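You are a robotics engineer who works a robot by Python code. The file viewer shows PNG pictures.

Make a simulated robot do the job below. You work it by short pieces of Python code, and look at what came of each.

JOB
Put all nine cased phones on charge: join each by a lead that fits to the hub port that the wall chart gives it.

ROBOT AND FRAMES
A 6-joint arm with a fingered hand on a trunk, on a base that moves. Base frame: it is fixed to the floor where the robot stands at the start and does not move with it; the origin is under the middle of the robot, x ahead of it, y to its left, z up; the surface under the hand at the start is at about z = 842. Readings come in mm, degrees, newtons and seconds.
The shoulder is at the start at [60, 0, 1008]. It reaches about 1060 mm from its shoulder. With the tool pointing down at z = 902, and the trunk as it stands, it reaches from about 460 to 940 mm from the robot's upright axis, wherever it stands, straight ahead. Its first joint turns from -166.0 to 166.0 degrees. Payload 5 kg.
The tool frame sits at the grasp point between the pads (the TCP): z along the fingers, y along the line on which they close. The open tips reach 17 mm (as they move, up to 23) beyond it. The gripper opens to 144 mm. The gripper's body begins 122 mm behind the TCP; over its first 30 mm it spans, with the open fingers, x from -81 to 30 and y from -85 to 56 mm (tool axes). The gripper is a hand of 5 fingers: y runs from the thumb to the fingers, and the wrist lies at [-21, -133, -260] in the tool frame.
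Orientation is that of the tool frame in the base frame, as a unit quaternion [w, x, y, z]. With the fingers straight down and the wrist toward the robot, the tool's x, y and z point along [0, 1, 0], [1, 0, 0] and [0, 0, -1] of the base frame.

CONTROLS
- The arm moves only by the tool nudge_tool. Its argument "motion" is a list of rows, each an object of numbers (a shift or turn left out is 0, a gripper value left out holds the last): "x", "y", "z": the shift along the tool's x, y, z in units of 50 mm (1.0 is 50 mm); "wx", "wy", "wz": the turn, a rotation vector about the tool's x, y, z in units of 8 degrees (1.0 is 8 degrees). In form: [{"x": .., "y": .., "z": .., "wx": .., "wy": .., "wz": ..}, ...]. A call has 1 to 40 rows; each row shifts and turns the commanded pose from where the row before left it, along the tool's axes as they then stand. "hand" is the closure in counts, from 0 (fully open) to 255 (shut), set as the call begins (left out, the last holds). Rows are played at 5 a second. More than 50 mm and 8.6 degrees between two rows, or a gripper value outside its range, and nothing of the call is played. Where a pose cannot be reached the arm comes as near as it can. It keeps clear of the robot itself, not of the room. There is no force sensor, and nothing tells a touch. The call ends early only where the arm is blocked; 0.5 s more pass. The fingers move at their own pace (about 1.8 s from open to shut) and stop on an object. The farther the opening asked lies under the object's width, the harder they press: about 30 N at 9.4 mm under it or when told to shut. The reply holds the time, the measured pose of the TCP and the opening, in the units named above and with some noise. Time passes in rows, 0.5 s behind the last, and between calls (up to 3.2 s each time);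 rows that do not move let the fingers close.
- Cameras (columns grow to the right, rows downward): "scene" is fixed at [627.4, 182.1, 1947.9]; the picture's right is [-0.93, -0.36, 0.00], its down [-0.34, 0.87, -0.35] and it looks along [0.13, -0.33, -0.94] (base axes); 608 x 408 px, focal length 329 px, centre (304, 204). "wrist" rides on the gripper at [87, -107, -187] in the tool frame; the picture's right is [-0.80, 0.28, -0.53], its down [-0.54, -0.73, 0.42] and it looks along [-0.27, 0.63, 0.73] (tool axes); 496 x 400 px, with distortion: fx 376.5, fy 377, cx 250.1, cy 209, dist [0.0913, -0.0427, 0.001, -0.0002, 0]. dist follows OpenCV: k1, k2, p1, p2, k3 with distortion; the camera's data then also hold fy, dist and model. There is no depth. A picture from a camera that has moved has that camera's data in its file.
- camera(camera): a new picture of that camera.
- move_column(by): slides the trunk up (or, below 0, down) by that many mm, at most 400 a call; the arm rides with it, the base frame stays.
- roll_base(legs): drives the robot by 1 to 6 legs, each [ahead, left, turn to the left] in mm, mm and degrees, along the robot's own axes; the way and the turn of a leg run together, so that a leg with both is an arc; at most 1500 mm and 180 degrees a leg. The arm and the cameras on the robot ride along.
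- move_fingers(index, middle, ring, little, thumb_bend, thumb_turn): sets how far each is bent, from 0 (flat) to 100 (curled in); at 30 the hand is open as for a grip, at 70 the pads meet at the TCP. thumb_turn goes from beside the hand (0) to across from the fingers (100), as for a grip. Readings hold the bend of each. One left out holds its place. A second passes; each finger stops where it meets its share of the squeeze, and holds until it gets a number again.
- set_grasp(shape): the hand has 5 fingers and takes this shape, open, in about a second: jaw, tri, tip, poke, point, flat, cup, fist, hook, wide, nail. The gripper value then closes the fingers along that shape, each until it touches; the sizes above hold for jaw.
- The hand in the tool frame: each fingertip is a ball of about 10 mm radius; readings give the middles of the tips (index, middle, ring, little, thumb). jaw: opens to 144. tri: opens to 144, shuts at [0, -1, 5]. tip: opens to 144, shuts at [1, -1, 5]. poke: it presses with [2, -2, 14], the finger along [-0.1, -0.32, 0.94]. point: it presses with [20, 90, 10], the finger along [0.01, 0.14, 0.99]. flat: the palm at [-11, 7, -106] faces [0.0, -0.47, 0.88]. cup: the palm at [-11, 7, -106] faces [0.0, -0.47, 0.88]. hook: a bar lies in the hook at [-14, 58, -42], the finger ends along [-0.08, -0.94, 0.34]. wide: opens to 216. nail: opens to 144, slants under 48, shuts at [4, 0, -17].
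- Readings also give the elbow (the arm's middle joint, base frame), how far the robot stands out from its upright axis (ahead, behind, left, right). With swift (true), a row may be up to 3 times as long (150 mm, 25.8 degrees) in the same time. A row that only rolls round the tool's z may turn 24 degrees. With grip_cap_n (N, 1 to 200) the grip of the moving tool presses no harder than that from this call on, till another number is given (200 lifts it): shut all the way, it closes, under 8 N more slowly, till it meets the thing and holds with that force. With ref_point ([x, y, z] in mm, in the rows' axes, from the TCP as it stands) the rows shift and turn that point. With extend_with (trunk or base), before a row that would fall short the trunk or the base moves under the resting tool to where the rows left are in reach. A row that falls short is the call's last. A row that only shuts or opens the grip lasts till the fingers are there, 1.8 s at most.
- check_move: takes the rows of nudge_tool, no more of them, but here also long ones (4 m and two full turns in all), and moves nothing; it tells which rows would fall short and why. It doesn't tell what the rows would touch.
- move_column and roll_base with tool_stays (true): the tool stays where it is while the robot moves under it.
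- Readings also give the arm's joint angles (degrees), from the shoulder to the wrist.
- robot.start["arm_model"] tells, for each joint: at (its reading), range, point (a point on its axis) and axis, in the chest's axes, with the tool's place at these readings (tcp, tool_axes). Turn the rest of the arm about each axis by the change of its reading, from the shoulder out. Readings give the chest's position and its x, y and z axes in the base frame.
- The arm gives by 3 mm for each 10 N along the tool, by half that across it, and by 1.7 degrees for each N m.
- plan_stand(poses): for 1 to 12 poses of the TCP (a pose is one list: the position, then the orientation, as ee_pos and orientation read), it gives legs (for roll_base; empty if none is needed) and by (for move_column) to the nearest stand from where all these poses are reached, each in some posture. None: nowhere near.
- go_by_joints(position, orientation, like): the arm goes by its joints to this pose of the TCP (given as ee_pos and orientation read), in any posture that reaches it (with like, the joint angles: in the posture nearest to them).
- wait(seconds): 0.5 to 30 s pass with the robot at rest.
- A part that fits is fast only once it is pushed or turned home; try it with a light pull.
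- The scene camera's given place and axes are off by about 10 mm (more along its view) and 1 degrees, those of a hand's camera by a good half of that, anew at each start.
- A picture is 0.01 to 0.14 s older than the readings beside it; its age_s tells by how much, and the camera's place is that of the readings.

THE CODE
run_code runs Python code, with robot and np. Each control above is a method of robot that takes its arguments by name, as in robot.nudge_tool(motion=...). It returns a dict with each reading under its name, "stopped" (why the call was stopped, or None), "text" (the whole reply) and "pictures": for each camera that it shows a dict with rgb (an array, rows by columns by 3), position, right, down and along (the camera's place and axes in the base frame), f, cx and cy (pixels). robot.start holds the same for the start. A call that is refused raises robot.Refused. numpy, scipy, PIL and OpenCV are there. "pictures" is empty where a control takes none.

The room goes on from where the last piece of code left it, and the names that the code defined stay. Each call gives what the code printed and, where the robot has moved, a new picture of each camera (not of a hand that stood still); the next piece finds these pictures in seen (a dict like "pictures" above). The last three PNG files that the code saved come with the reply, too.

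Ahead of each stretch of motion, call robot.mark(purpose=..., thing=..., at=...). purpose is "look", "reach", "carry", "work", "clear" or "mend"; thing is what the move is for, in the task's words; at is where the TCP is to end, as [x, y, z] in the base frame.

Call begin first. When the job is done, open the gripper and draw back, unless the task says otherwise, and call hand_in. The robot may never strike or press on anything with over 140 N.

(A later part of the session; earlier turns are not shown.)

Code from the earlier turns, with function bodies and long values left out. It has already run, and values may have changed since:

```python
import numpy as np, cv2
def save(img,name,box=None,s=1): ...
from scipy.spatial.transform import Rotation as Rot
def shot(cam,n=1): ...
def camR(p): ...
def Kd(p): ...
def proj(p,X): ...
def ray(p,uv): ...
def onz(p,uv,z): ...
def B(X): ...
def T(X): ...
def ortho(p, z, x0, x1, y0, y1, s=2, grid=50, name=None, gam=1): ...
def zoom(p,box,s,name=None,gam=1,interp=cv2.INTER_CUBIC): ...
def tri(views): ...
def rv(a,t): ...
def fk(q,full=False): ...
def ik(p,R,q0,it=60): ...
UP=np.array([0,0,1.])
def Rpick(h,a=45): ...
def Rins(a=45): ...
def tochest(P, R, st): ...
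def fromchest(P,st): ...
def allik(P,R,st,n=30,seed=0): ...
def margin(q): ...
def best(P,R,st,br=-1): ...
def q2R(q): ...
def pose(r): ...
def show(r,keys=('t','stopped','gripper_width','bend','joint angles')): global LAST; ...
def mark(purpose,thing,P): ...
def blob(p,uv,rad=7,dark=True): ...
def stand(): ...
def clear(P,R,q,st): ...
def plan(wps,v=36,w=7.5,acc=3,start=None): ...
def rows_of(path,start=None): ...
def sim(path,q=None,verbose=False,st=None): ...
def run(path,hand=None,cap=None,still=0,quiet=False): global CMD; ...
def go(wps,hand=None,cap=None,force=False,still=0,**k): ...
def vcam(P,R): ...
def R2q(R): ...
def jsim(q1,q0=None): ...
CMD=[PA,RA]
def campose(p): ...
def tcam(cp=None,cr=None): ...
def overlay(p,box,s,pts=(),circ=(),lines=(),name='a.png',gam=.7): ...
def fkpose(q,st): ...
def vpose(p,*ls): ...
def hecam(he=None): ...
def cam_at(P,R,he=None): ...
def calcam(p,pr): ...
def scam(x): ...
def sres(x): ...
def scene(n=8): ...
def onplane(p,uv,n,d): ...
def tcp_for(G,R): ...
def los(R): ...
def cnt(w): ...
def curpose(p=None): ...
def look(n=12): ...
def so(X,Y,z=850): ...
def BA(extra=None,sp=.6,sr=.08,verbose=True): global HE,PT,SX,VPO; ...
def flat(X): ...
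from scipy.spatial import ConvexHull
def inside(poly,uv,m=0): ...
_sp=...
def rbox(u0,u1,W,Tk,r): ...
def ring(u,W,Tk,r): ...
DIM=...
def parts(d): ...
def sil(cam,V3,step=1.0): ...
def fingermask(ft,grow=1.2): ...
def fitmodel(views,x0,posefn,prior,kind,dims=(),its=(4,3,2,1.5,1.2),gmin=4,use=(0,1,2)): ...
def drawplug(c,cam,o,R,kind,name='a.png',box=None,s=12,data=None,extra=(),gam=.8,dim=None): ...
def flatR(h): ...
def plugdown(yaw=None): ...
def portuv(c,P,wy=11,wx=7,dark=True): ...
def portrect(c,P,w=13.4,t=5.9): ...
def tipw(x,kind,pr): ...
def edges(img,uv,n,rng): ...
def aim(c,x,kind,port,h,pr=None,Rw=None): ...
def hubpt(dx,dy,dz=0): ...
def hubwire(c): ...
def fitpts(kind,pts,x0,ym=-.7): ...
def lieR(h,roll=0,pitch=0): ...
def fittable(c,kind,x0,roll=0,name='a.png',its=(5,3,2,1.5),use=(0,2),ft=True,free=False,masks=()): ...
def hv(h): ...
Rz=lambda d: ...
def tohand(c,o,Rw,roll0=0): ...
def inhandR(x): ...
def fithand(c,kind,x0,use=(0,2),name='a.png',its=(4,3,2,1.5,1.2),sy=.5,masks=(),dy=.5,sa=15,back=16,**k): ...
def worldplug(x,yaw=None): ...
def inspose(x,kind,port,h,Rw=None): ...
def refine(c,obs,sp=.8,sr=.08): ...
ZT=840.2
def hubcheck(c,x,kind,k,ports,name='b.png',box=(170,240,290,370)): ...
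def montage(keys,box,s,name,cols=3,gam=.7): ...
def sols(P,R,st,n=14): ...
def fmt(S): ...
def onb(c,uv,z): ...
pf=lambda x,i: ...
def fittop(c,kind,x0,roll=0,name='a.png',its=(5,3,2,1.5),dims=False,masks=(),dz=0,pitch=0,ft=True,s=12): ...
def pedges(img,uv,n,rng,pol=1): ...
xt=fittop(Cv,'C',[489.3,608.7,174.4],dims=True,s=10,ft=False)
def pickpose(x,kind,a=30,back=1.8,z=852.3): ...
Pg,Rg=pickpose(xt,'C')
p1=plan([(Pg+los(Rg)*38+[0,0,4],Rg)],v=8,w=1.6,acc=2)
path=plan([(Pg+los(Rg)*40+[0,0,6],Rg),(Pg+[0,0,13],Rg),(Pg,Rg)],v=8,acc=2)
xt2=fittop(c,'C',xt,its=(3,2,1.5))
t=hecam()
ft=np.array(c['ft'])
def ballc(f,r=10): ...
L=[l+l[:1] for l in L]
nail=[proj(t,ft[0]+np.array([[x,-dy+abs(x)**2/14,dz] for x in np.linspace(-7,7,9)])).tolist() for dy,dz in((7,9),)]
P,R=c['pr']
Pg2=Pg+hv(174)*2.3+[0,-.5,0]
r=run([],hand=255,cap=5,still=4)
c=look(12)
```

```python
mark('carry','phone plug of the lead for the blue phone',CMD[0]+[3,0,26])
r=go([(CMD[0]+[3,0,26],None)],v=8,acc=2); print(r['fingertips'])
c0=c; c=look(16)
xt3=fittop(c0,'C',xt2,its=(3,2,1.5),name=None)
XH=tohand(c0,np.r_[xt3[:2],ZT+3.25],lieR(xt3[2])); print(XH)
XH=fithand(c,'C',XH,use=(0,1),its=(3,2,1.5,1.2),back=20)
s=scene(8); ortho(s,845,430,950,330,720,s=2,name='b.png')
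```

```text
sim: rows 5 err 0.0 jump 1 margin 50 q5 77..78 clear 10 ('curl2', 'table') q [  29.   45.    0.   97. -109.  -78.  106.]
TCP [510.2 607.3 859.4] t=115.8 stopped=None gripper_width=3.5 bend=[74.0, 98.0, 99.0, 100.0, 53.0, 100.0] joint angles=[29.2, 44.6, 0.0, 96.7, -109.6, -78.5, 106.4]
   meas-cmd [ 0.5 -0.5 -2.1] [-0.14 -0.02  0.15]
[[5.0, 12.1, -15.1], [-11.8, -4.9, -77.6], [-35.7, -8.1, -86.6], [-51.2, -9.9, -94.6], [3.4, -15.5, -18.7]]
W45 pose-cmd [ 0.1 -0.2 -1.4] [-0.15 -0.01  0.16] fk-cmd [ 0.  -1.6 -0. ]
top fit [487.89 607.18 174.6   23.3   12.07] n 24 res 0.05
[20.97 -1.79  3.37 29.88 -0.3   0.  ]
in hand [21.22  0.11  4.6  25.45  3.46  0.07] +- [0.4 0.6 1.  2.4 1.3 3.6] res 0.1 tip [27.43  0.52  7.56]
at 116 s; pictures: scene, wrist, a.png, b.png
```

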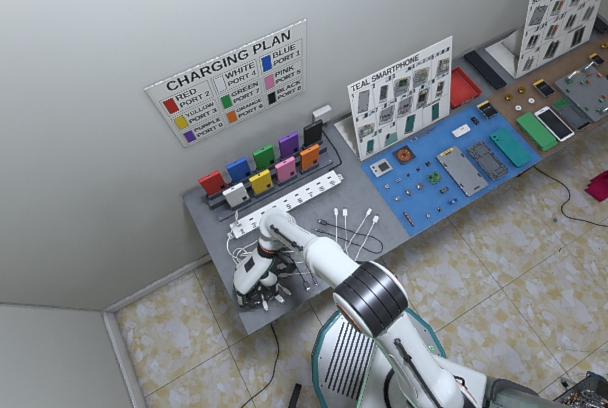

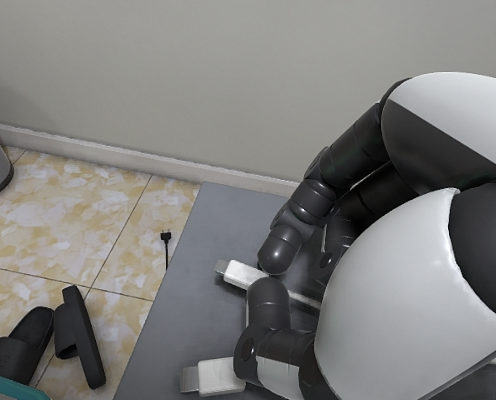

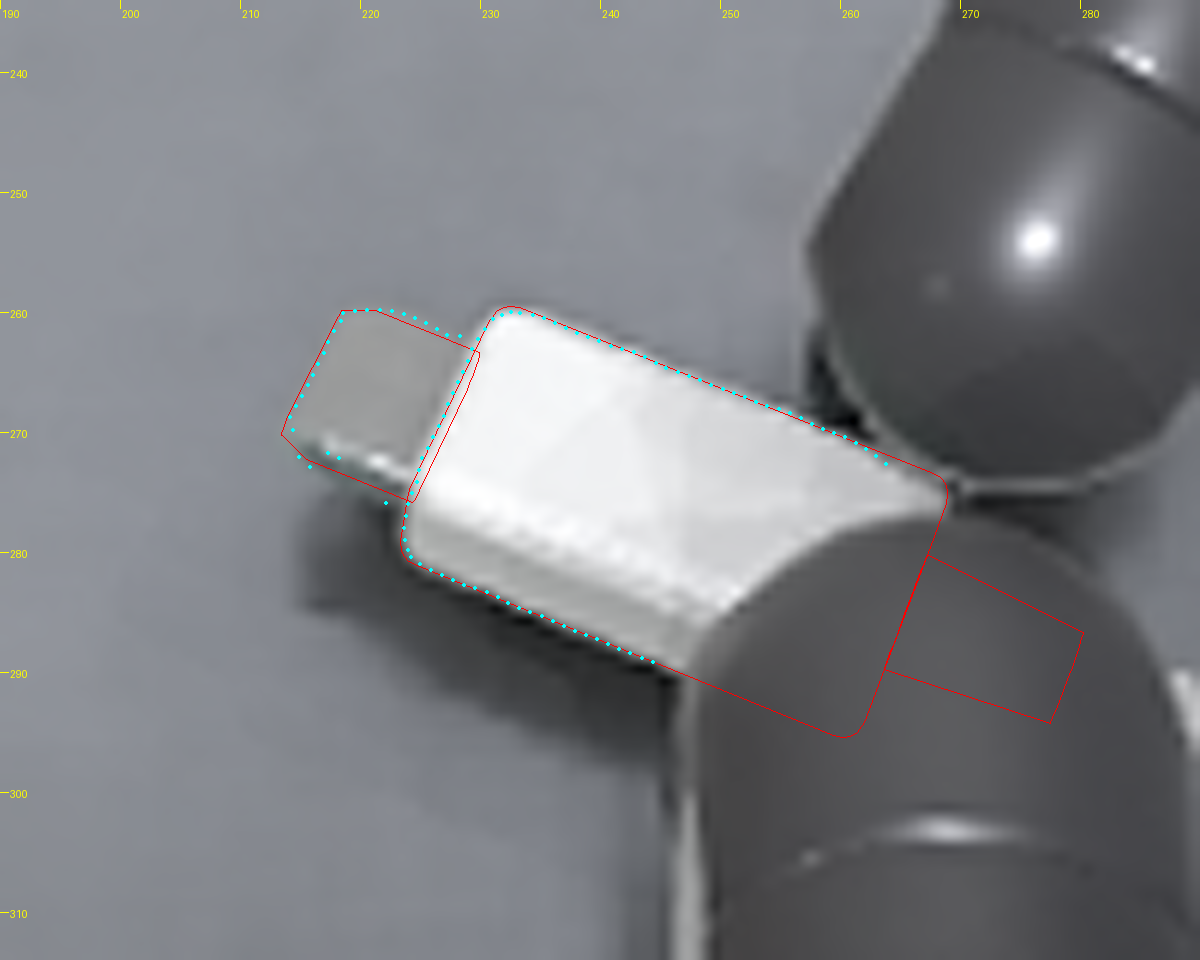

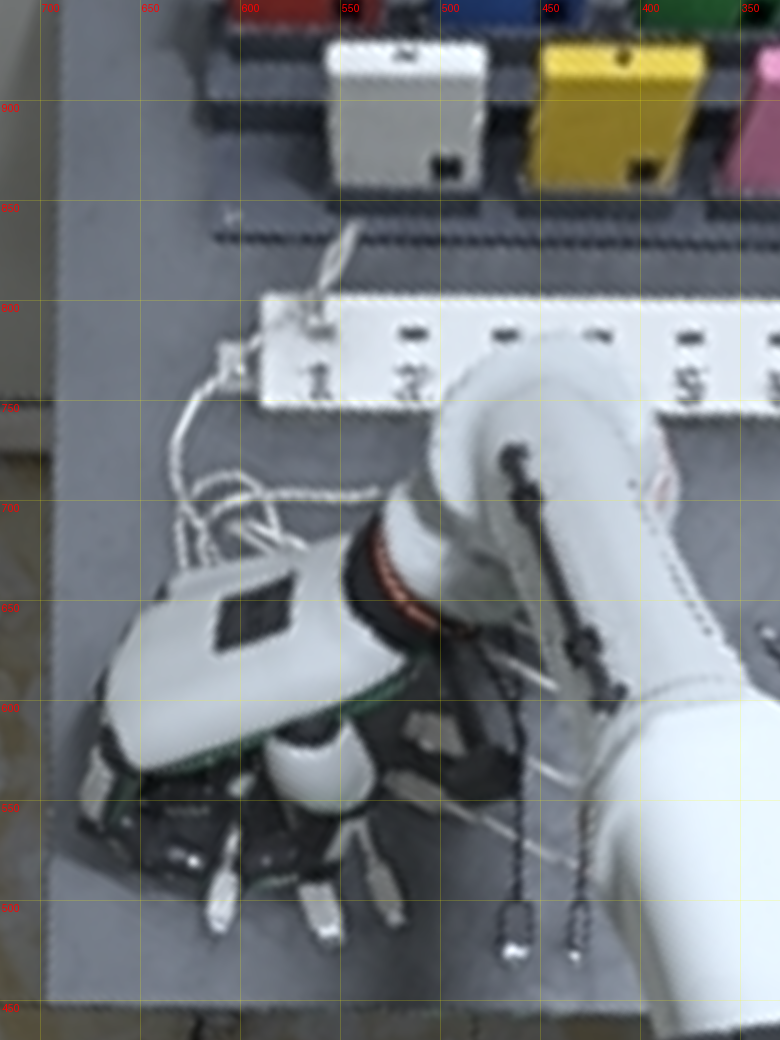

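```python
NP=np.array([4.5,-1.5,-5.5])
def dabpose(tip,A,lam,L,yaw=0):
    R=Rz(yaw)@Rins(A); l=np.radians(lam); N=np.array(tip,float)+Rz(yaw)@np.array([np.sin(l),0,np.cos(l)])*L
    return N-R@NP,R
tipb=np.array([522,612,ZT]); Ld=26.
Pd,Rd=dabpose(tipb+[0,0,4],41,15,Ld); print(Pd)
mark('work','seat the phone plug in the fingers',Pd)
path=plan([(dabpose(tipb+[-4,0,16],80,54,Ld)),(Pd+[0,0,5],Rd),(Pd,Rd)],v=12,w=6,acc=2); ok,_=sim(path)
r=run(path,hand=255,cap=12); print(r['fingertips'])
c=look(16)
XH=fithand(c,'C',XH,use=(0,1),its=(4,3,2,1.5,1.2),back=19,dy=0)
print('tip',tipw(XH,'C',c['pr']),'axis',(c['pr'][1]@inhandR(XH))[:,0]*57.3)
```

```text
[535.83 613.5  869.1 ]
  sim: rows 15 err 0.0 jump 18 margin 1 q5 34..76 clear 36 ('curl2', 'table') q [ 16.  24.   0. 146.  -9. -58. -42.]
TCP [533.8 613.4 869.1] t=119.3 stopped=None gripper_width=2.8 bend=[74.0, 100.0, 100.0, 100.0, 54.0, 100.0] joint angles=[15.9, 24.4, 0.0, 146.1, -9.9, -58.0, -42.0]
   meas-cmd [-2.  -0.1 -0. ] [-0.01  0.15  0.23]
[[5.2, 11.4, -15.2], [-12.2, -2.8, -82.6], [-35.1, -6.9, -93.7], [-52.4, -8.6, -100.0], [3.4, -15.5, -18.7]]
W46 pose-cmd [-1.  -0.5 -0.3] [-0.    0.17  0.2 ] fk-cmd [-0.8 -0.8 -0.2]
in hand [24.09 -1.16  1.24 17.01  2.47 -1.2 ] +- [0.4 0.8 1.4 3.4 1.9 4.7] res 0.18 tip [30.68 -0.86  3.26]
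tip [517.07 612.06 843.54] axis [-23.44   2.39 -52.23]
at 119 s; pictures: scene, wrist, a.png
```

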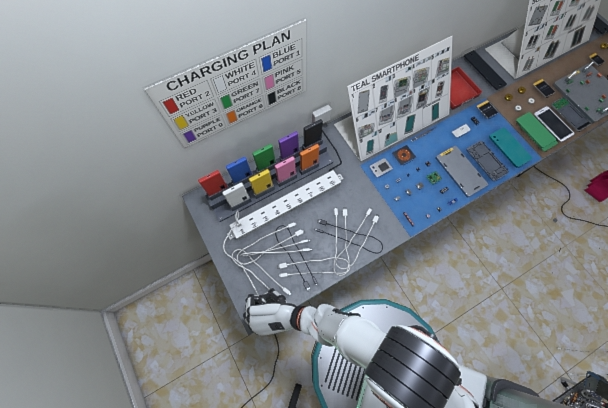

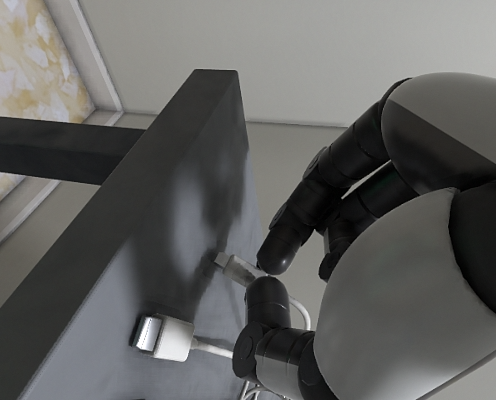

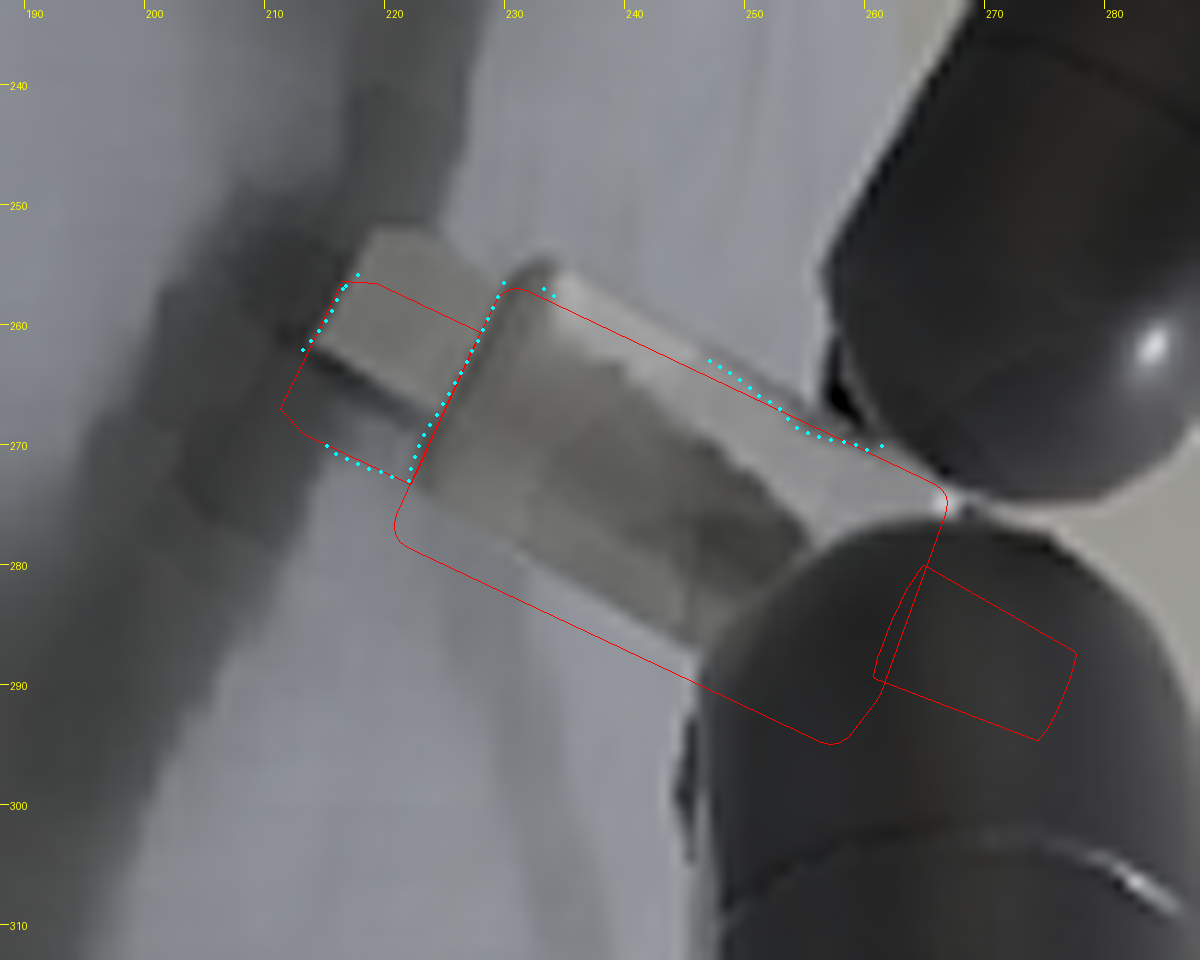

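```python
overlay(c,(205,240,285,305),16,name='a.png',gam=.55)
best=[]
for a0 in (5,15,25):
  for yw in (4,9,14):
    x0=np.r_[NP+inhandR([0,0,0,a0,yw,0])[:,0]*19,a0,yw,0]
    ft=np.array(c['ft']); t=hecam()
    pri=lambda x:np.r_[(x[:3]-inhandR(x)[:,0]*19-NP)/np.array([1.5,.5,1.2]),(x[3]-a0)/20,(x[4]-yw)/10,x[5]/10]
    x,sd,e,data=fitmodel([(t,c['f32'],fingermask(ft))],x0,lambda x,i:(x[:3],inhandR(x)),pri,'C',use=(0,1),its=(3,2,1.5,1.2))
    sc=sum((d[7]).sum() for d in data); best.append((sc,x,data)); print(a0,yw,x.round(1),e,round(sc))
sc,x,data=max(best,key=lambda b:b[0]); drawplug(c,t,x[:3],inhandR(x),'C','b.png',data=data)
```

```text
5 4 [23.8  1.8  0.6 17.  10.6  4.3] 0.17 58
5 9 [22.4  2.   0.8 17.9 11.4  2.9] 0.14 52
5 14 [23.   5.4 -1.  18.4 19.8  5.4] 0.13 20
15 4 [21.2  2.5  3.5 28.6 12.1  3.4] 0.13 47
15 9 [24.1  1.4  0.2 15.6  9.2  6. ] 0.16 71
15 14 [24.1  1.5  0.2 15.6  9.4  6.3] 0.18 72
25 4 [21.1  2.6  3.7 29.7 12.3  3.8] 0.11 47
25 9 [20.9  2.9  4.  30.8 13.1  2.7] 0.13 47
25 14 [24.1  1.5  0.2 15.8  9.5  6.3] 0.19 72
at 119 s; pictures: a.png, b.png
```

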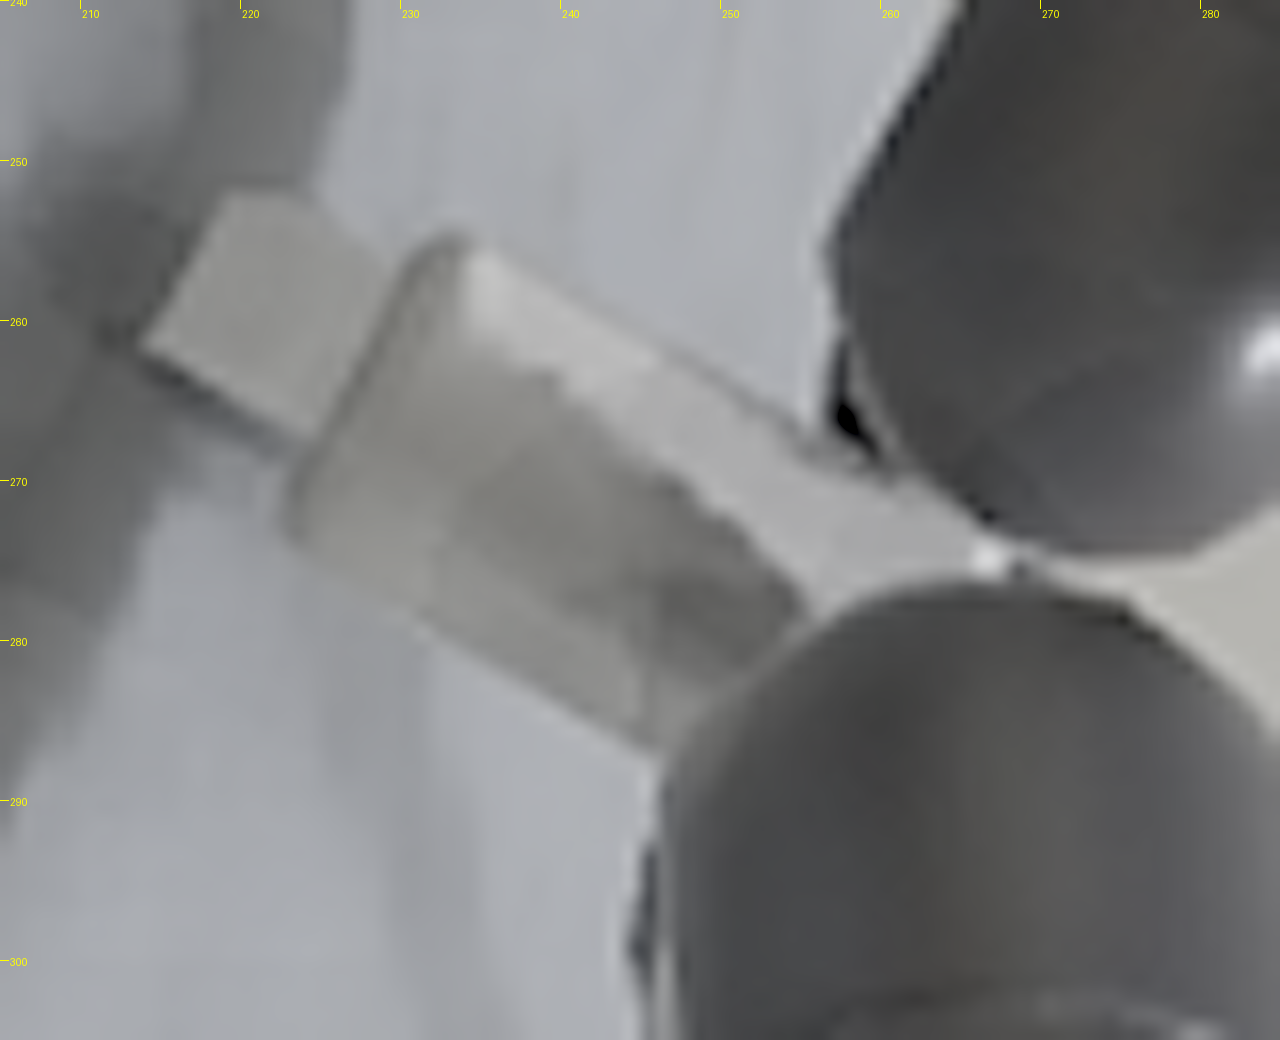

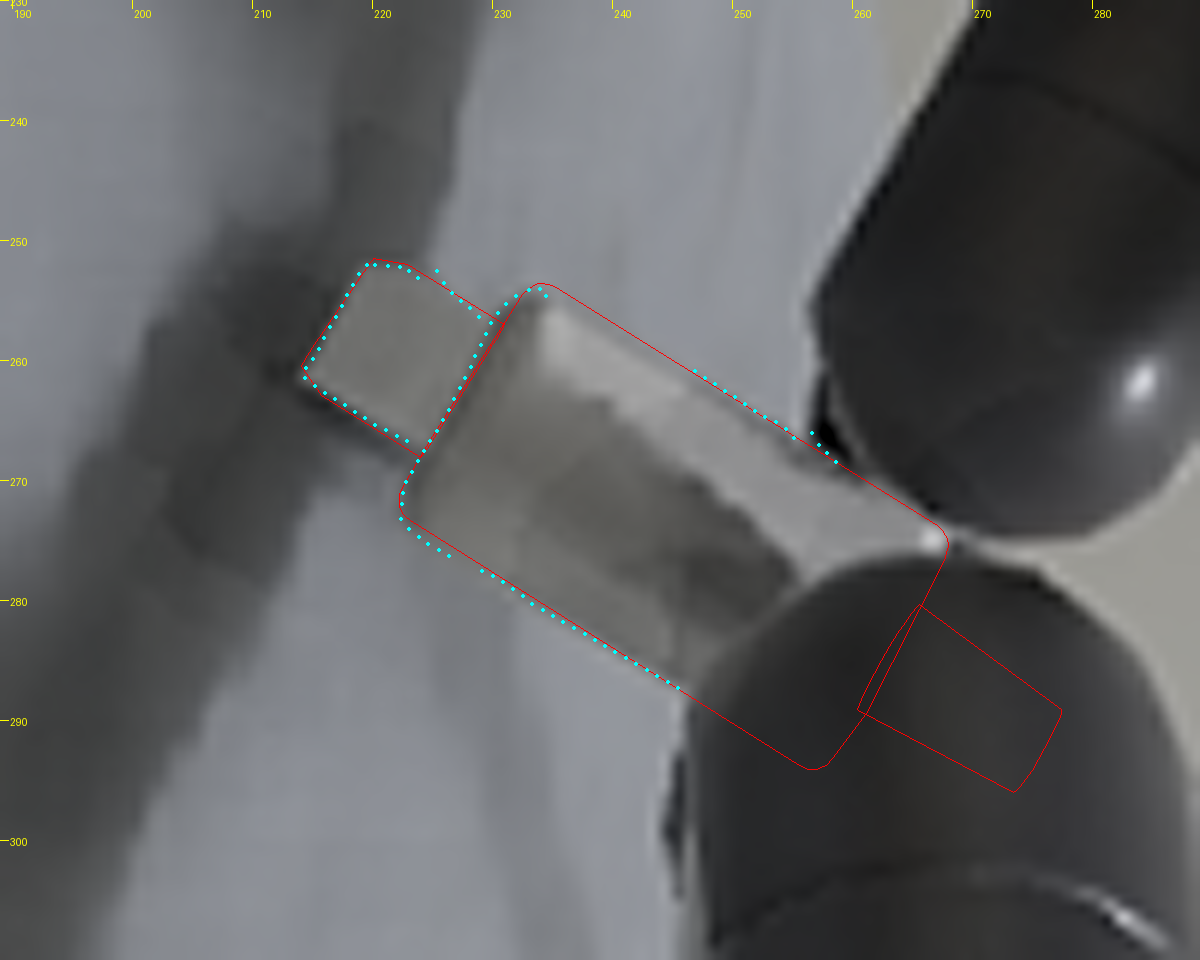

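```python
XH=x.copy(); XH[3]=18
tp=tipw(XH,'C',c['pr']); off=c['cmd'][0]-c['pr'][0]; Nw=c['pr'][0]+c['pr'][1]@NP; print(tp,Nw,off,np.linalg.norm(tp-Nw))
Ld=np.linalg.norm(tp-Nw)
def dabpath(tp,Nw,A0,A1,lam1,over0,over1,zs,n=7,off=(0,0,0)):
    v=Nw-tp; L=np.linalg.norm(v); v/=L; l=np.radians(lam1); v1=np.array([np.sin(l),0,np.cos(l)]); t0=np.r_[tp[:2],zs]; out=[]
    for k in np.linspace(0,1,n):
        w=v*(1-k)+v1*k; w/=np.linalg.norm(w); R=Rins(A0+(A1-A0)*k)
        out.append((t0+w*L-UP*(over0+(over1-over0)*k)-R@NP+off,R))
    return out
dp=dabpath(tp,Nw,41,62,-3,.8,2.2,ZT+.3,off=np.r_[off[:2],0])
path=[((CMD[0]+dp[0][0])/2,CMD[1])]+dp; ok,_=sim(path)
r=run(path); print(r['fingertips'])
c=look(16); overlay(c,(205,240,305,320),12,name='a.png',gam=.6)
```

```text
[516.39 615.5  844.25] [527.71 611.46 869.01] [1.03 0.52 0.32] 27.524453165162917
  sim: rows 8 err 0.0 jump 9 margin 1 q5 35..59 clear 34 ('knuckle', 'table') q [ 19.  20.   0. 137. -53. -35.  -4.]
TCP [522.4 617.4 862.3] t=121.5 stopped=None gripper_width=3.0 bend=[74.0, 100.0, 100.0, 100.0, 54.0, 100.0] joint angles=[19.4, 20.1, 0.0, 137.3, -53.3, -35.2, -3.8]
   meas-cmd [-0.2 -0.1 -0.7] [-0.12  0.18  0.39]
[[5.2, 11.4, -15.2], [-12.2, -4.0, -81.8], [-35.7, -5.9, -93.4], [-53.1, -8.1, -100.3], [4.6, -14.6, -18.3]]
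W47 pose-cmd [-0.3 -0.7 -0.2] [-0.09  0.13  0.37] fk-cmd [ 0.4 -0.9  0.2]
at 122 s; pictures: scene, wrist, a.png
```

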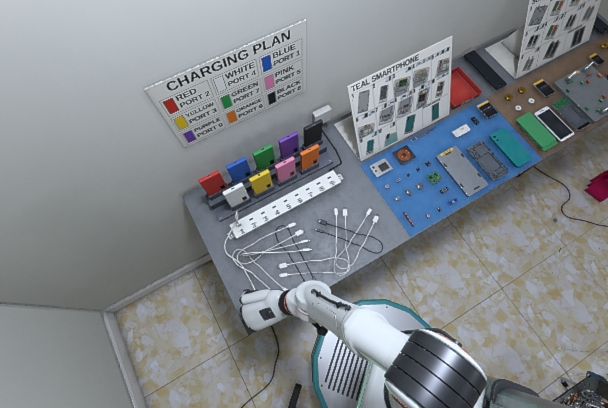

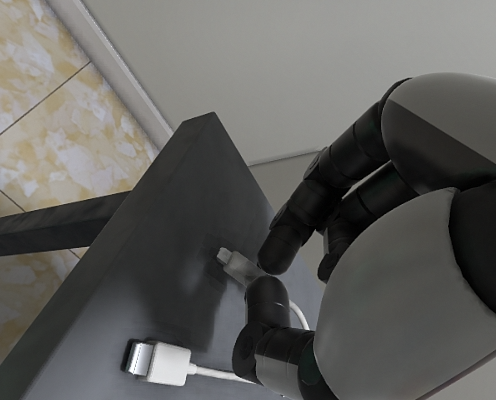

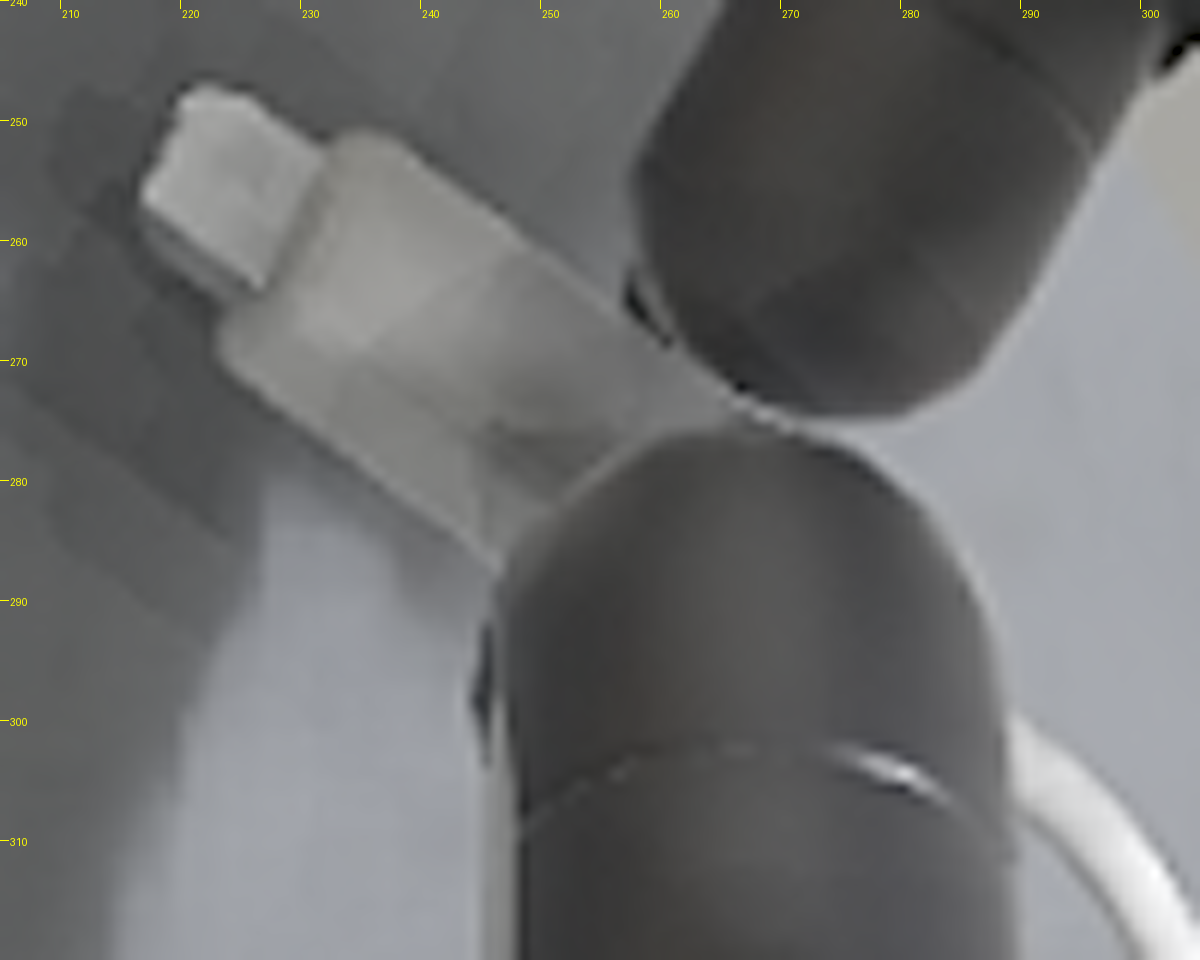

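```python
def fitN(c,kind,seeds,L=19,name='a.png',NPs=(1.5,.5,1.2),use=(0,1),its=(3,2,1.5,1.2),N=None,masks=(),sr=10,s=12,sa=20,sy=10):
    t=hecam(); ft=np.array(c['ft']); best=[]
    N=np.r_[NP[0],(ft[0,1]+ft[4,1])/2+.3,NP[2]] if N is None else N
    for sd_ in seeds:
        a0,yw=sd_[:2]; L0=sd_[2] if len(sd_)>2 else L
        x0=np.r_[N+inhandR([0,0,0,a0,yw,0])[:,0]*L0,a0,yw,0]
        def pri(x):
            R=inhandR(x); d=R.T@(x[:3]-R[:,0]*L0-N)
            return np.r_[d/np.array([3,NPs[1],NPs[2]]),(x[3]-a0)/sa,(x[4]-yw)/sy,x[5]/sr]
        try: x,sd,e,data=fitmodel([(t,c['f32'],fingermask(ft)+list(masks))],x0,lambda x,i:(x[:3],inhandR(x)),pri,kind,use=use,its=its)
        except Exception as ex: continue
        sc=0
        for vi,pi,a,b,w,tg,nn,wt in data:
            G_=parts(DIM[kind])[pi]; p=G_[a]*(1-w[:,None])+G_[b]*w[:,None]
            r_=((proj(t,p@inhandR(x).T+x[:3])-tg)*nn).sum(1); sc+=(wt*np.exp(-.5*(r_/.4)**2)).sum()
        best.append((sc-.5*(pri(x)[:3]**2).sum(),x,data,sd))
    best.sort(key=lambda b:-b[0])
    for b in best[:3]: print('  ',round(b[0],1),b[1].round(1),'tip',(b[1][:3]+inhandR(b[1])[:,0]*DIM[kind]['Ls']).round(1))
    sc,x,data,sd=best[0]
    if name: drawplug(c,t,x[:3],inhandR(x),kind,name,data=data,s=s,gam=.65)
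    return x
XH=fitN(c,'C',[(a,y) for a in(5,15,25) for y in(10,15,20)])
for X,Y in((540,640),(570,655),(600,660)):
    for A in (30,36):
        R=Rot.from_euler('x',-10,degrees=True).as_matrix()@Rins(A); P=np.array([X,Y,866])-R@NP
        print(X,Y,A,end=' '); sim(plan([(P,R)],v=12,w=6,acc=2))
```

```text
70.2 [25.3  1.  -3.7  3.3  6.7 -9.9] tip [32.1  1.8 -3.3]
   70.2 [25.3  0.9 -3.9  2.7  6.3 -9.1] tip [32.2  1.6 -3.6]
   69.7 [25.4  0.8 -4.   2.4  6.  -9.1] tip [32.2  1.5 -3.7]
540 640 30   sim: rows 7 err 0.0 jump 14 margin 3 q5 35..62 clear 19 ('knuckle', 'table') q [  4.  29.   0. 144.  14. -62. -62.]
540 640 36   sim: rows 6 err 0.0 jump 14 margin 5 q5 35..51 clear 23 ('knuckle', 'table') q [  5.  26.   0. 142.   7. -51. -60.]
570 655 30   sim: rows 7 err 0.0 jump 14 margin 8 q5 35..58 clear 23 ('knuckle', 'table') q [  5.  31.   0. 138.  11. -58. -63.]
570 655 36   sim: rows 7 err 0.0 jump 11 margin 9 q5 35..47 clear 27 ('knuckle', 'table') q [  6.  28.   0. 137.   5. -47. -61.]
600 660 30   sim: rows 9 err 0.0 jump 10 margin 10 q5 35..54 clear 26 ('knuckle', 'table') q [  7.  33.   0. 134.   8. -54. -63.]
600 660 36   sim: rows 9 err 0.0 jump 8 margin 10 q5 34..44 clear 29 ('knuckle', 'table') q [  8.  30.   0. 132.   1. -44. -60.]
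at 122 s; pictures: a.png
```

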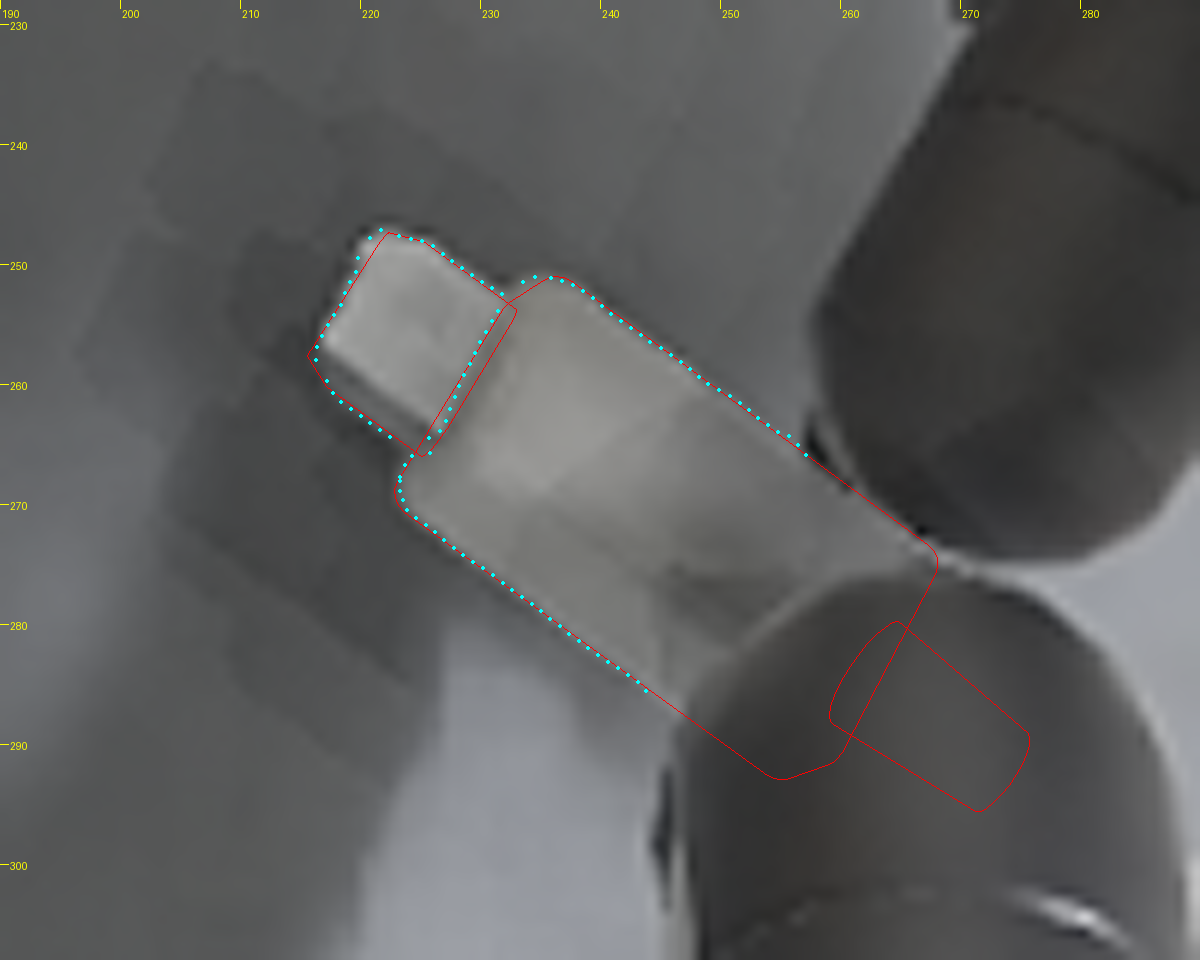

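```python
R=Rins(14); Nn=np.array([562,648,ZT+27.8+4]); P=Nn-R@NP
mark('mend','seat the phone plug in the fingers',P)
path=plan([(P+[0,0,4],R),(P,R)],v=12,w=6,acc=2); ok,_=sim(path)
print(robot.check_move(motion=rows_of(path))['text'][:300])
if ok:
    r=run(path); print(r['fingertips'])
    c=look(16); XH=fitN(c,'C',[(a,y) for a in(-10,0,10) for y in(3,8,14)],L=21)
    print('tip',tipw(XH,'C',c['pr']),'axis',(c['pr'][1]@inhandR(XH))[:,0]*57.3)
```

```text
sim: rows 10 err 0.0 jump 12 margin 4 q5 36..102 clear 26 ('knuckle', 'table') q [   6.   45.    0.  141.   26. -102.  -50.]
every row is in reach
fingertips at the last pose, as now bent (base frame): [[843.0, 175.0, 872.0], [785.0, 201.0, 905.0], [780.0, 203.0, 931.0], [777.0, 203.0, 949.0], [824.0, 157.0, 874.0]]
TCP [568.1 649.4 873.6] t=124.0 stopped=None gripper_width=2.6 bend=[74.0, 100.0, 100.0, 100.0, 54.0, 100.0] joint angles=[6.1, 45.1, 0.0, 140.7, 26.4, -102.1, -50.5]
   meas-cmd [-0.3 -0.1 -1.4] [-0.26 -0.08  0.17]
[[5.2, 11.4, -15.2], [-11.5, -2.7, -83.1], [-34.9, -4.9, -93.2], [-53.1, -8.1, -100.3], [4.2, -14.0, -17.8]]
W48 pose-cmd [-0.5 -0.2 -1.5] [-0.27 -0.08  0.15] fk-cmd [-0.8 -0.4 -0.2]
   53.9 [25.6 -0.3 -6.  -3.7  2.6  6.7] tip [32.5  0.  -6.4]
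   53.9 [25.6 -0.3 -6.  -3.7  2.6  6.7] tip [32.5  0.  -6.4]
   53.9 [25.6 -0.3 -5.9 -3.5  2.7  6.7] tip [32.5  0.1 -6.3]
tip [553.84 649.1  843.56] axis [-17.32   2.35 -54.57]
at 124 s; pictures: scene, wrist, a.png
```

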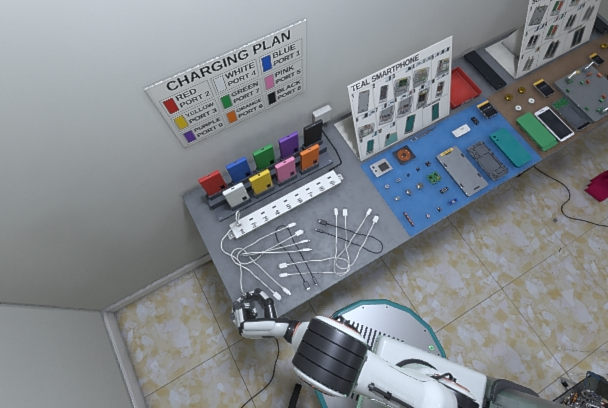

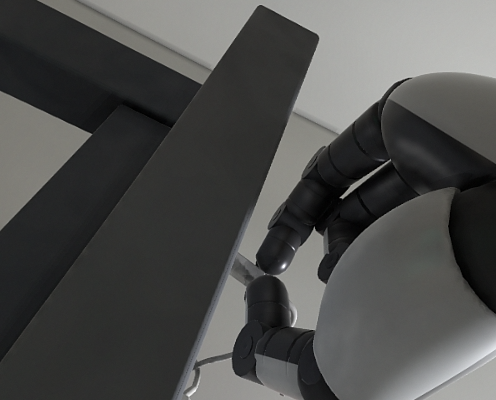

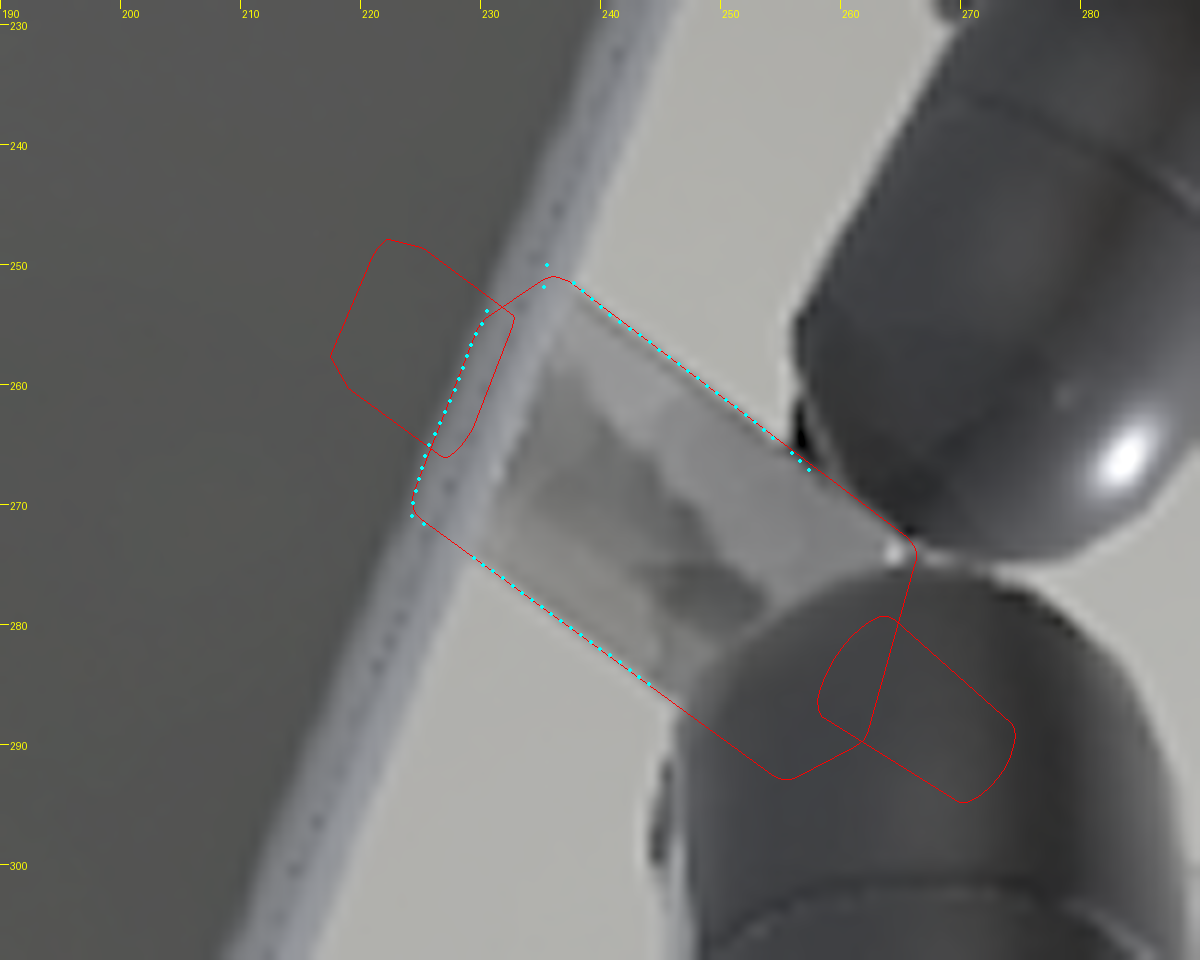

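```python
L=27.6; t0=np.array([560,650,ZT])
def dpose(A,lam,over,L=L,t0=t0):
    l=np.radians(lam); R=Rins(A); return t0+np.array([np.sin(l),0,np.cos(l)])*L-UP*over-R@NP,R
path=[dpose(9,3,-3),dpose(4,1,-1.5),dpose(3,0,.2),dpose(3,-2,1),dpose(5,-7,1)]+[dpose(A,-11,1.1) for A in (10,17,24,31,38,45)]
ok,_=sim(path)
if ok:
    r=run(path); print(r['fingertips'])
    c=look(16); XH=fitN(c,'C',[(a,y) for a in(0,25,45,55) for y in(0,8)],L=20)
    print('tip',tipw(XH,'C',c['pr']),'axis',(c['pr'][1]@inhandR(XH))[:,0]*57.3)
```

```text
sim: rows 11 err 0.0 jump 14 margin 5 q5 48..124 clear 2 ('palm', 'table') q [ 12.  26.   0. 138. -14. -48. -38.]
TCP [560.3 650.2 866.4] t=127.0 stopped=None gripper_width=2.6 bend=[74.0, 100.0, 100.0, 100.0, 54.0, 100.0] joint angles=[12.4, 25.7, 0.0, 138.2, -14.3, -47.0, -38.1]
   meas-cmd [-1.5 -1.3  0.9] [-0.39  0.36  0.17]
[[5.2, 11.4, -15.2], [-11.5, -2.7, -83.1], [-35.4, -5.9, -93.2], [-52.8, -7.8, -100.0], [2.8, -13.5, -17.8]]
W49 pose-cmd [-1.3 -1.1  0.4] [-0.35  0.33  0.13] fk-cmd [-0.9 -1.7  0.6]
   38.4 [20.4 -2.3  6.6 32.2 -1.7 23.9] tip [26.2 -2.5 10.3]
   30.8 [15.6  0.5  8.9 48.2  5.4  6.8] tip [20.2  1.2 14. ]
   30.3 [15.7 -0.7  8.5 50.   0.5 11.2] tip [20.1 -0.6 13.8]
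tip [549.05 647.65 840.15] axis [-12.97  -2.04 -55.78]
at 127 s; pictures: scene, wrist, a.png
```

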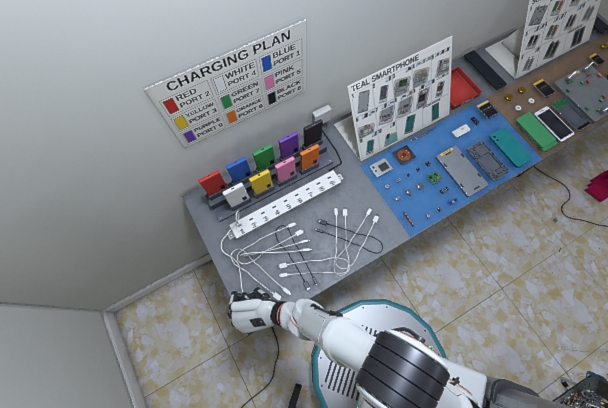

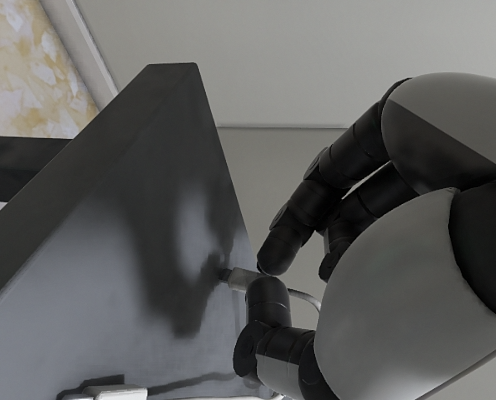

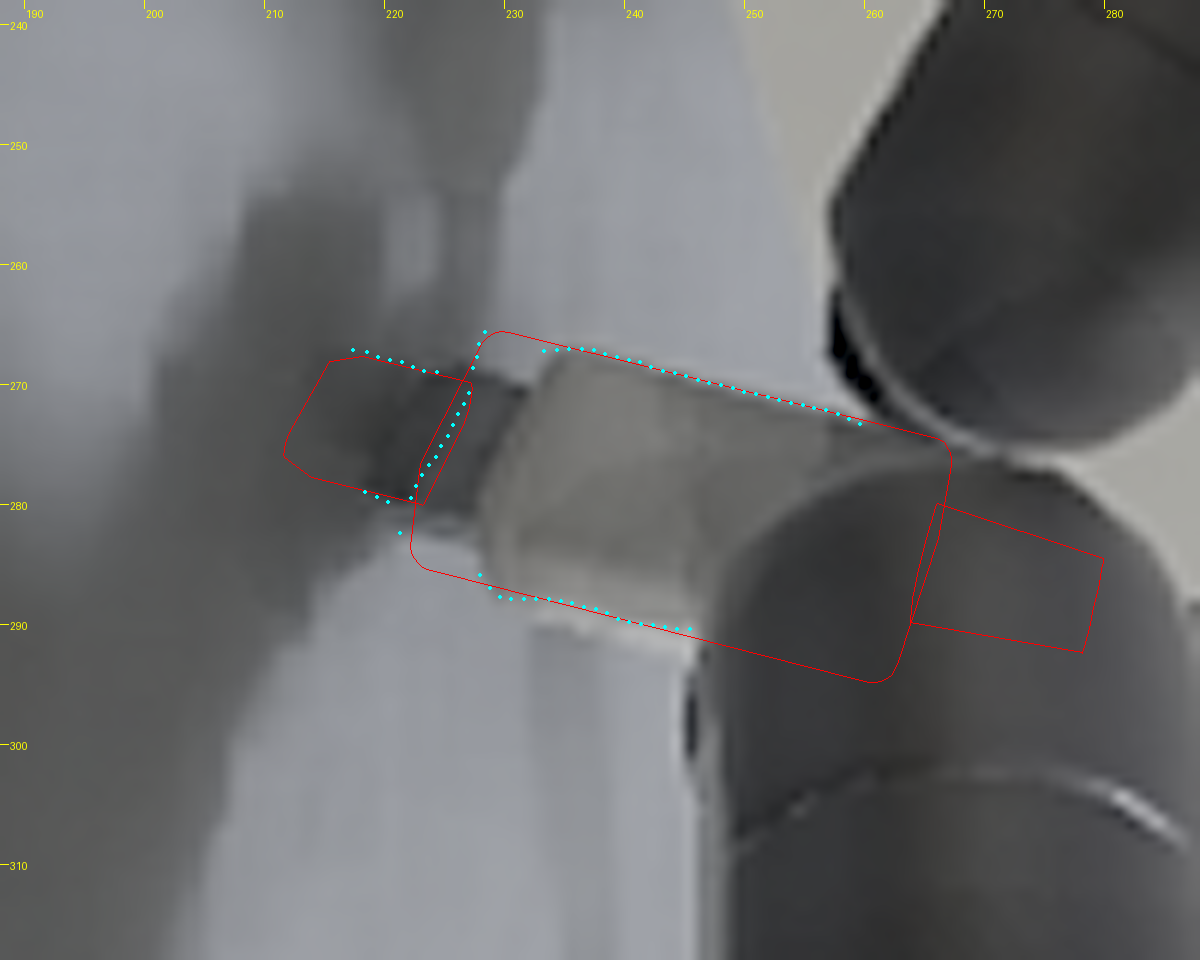

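```python
XH=fitN(c,'C',[(a,y,L_) for a in(50,58,66) for y in(-3,3) for L_ in(17,20)],sr=5,sa=8,its=(2,1.5,1.2))
print('tip',tipw(XH,'C',c['pr']),'axis',(c['pr'][1]@inhandR(XH))[:,0]*57.3, 'N',c['pr'][0]+c['pr'][1]@NP)
```

```text
30.7 [14.5  0.8 11.2 52.3  6.6  0.7] tip [18.7  1.6 16.6]
   29.0 [15.2 -0.1  9.3 52.8  2.1  6.2] tip [19.4  0.2 14.8]
   28.9 [15.5  0.5  8.7 49.2  5.   3. ] tip [20.   1.1 14. ]
tip [558.84 651.81 840.95] axis [  6.92   6.29 -56.53] N [553.42 648.86 866.65]
at 127 s; pictures: a.png
```

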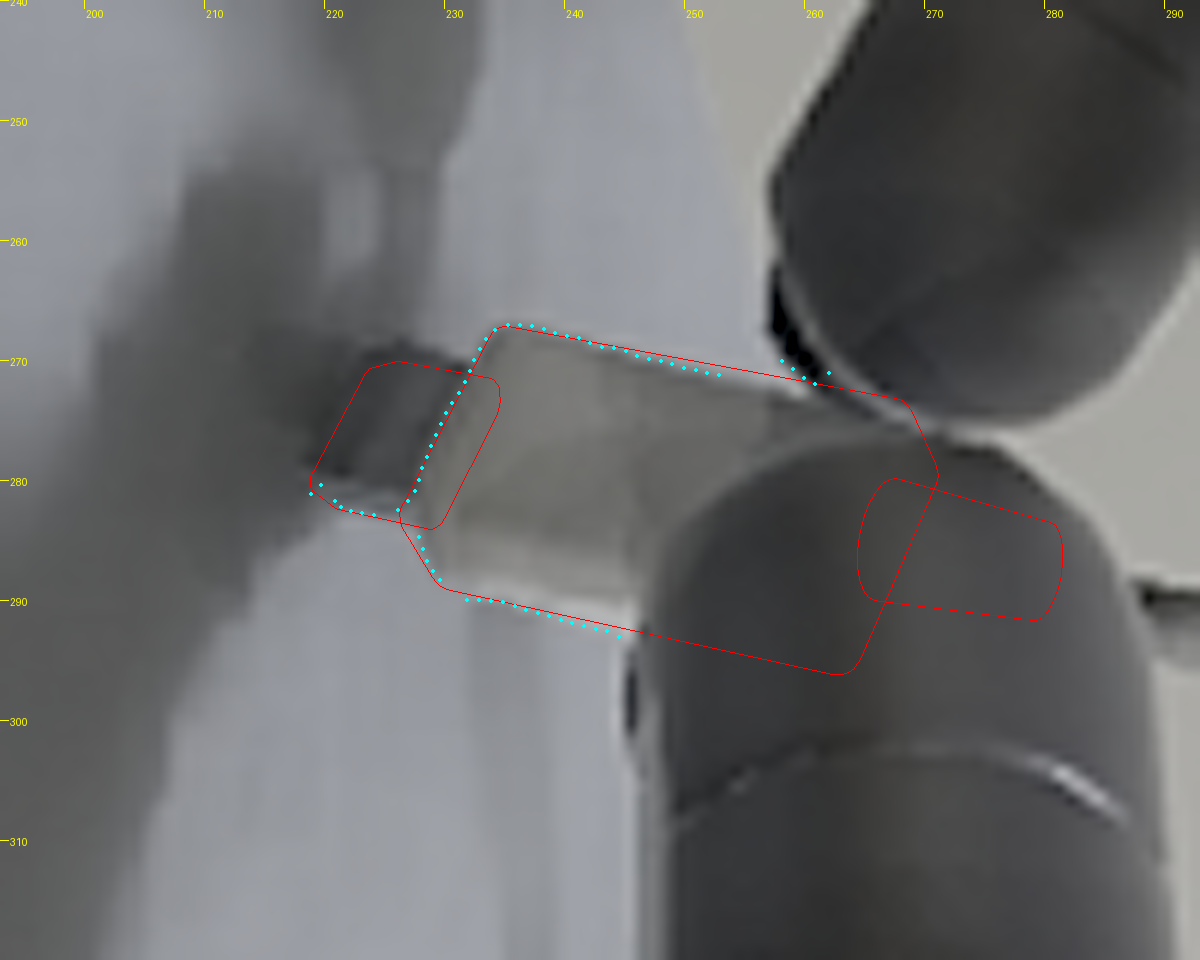

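```python
t0=np.array([560,651,ZT])
path=[dpose(52,-9,1.1,t0=t0),dpose(58,-7,1.1,t0=t0),dpose(63,-4,1.3,t0=t0),dpose(66,-1,1.8,t0=t0),dpose(67,0,3,t0=t0),dpose(67,0,4.5,t0=t0)]
ok,_=sim(path)
if ok:
    r=run(path); print(r['fingertips'])
    c=look(16); XH=fitN(c,'C',[(a,y,L_) for a in(60,68) for y in(-3,3) for L_ in(16,19)],sr=5,sa=8,its=(3,2,1.5,1.2))
    print('tip',tipw(XH,'C',c['pr']),'axis',(c['pr'][1]@inhandR(XH))[:,0]*57.3)
```

```text
sim: rows 6 err 0.0 jump 16 margin 12 q5 31..39 clear 42 ('knuckle', 'table') q [ 18.  26.   0. 125. -71. -32.  18.]
TCP [565.7 651.9 857.1] t=128.8 stopped=None gripper_width=2.6 bend=[74.0, 100.0, 100.0, 100.0, 54.0, 100.0] joint angles=[17.7, 26.4, 0.0, 124.6, -72.0, -31.5, 18.1]
   meas-cmd [-0.6 -0.6 -2.9] [-0.3   0.21  0.15]
[[5.2, 11.4, -15.2], [-11.5, -2.7, -83.1], [-35.4, -5.9, -93.2], [-52.8, -7.8, -100.0], [3.7, -14.5, -18.0]]
W50 pose-cmd [-0.4 -0.7 -2.2] [-0.3   0.22  0.17] fk-cmd [-0.2 -1.2 -1. ]
   16.9 [15.5  2.  10.4 54.9  9.9 -1.2] tip [19.4  3.2 15.9]
   15.0 [12.2  0.8  7.7 60.4  7.4 -2. ] tip [15.6  1.7 13.6]
   14.9 [12.1  1.3  8.5 63.   8.7 -1.4] tip [15.2  2.3 14.6]
tip [554.16 654.85 835.64] axis [-12.11   9.53 -55.19]
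at 129 s; pictures: scene, wrist, a.png
```

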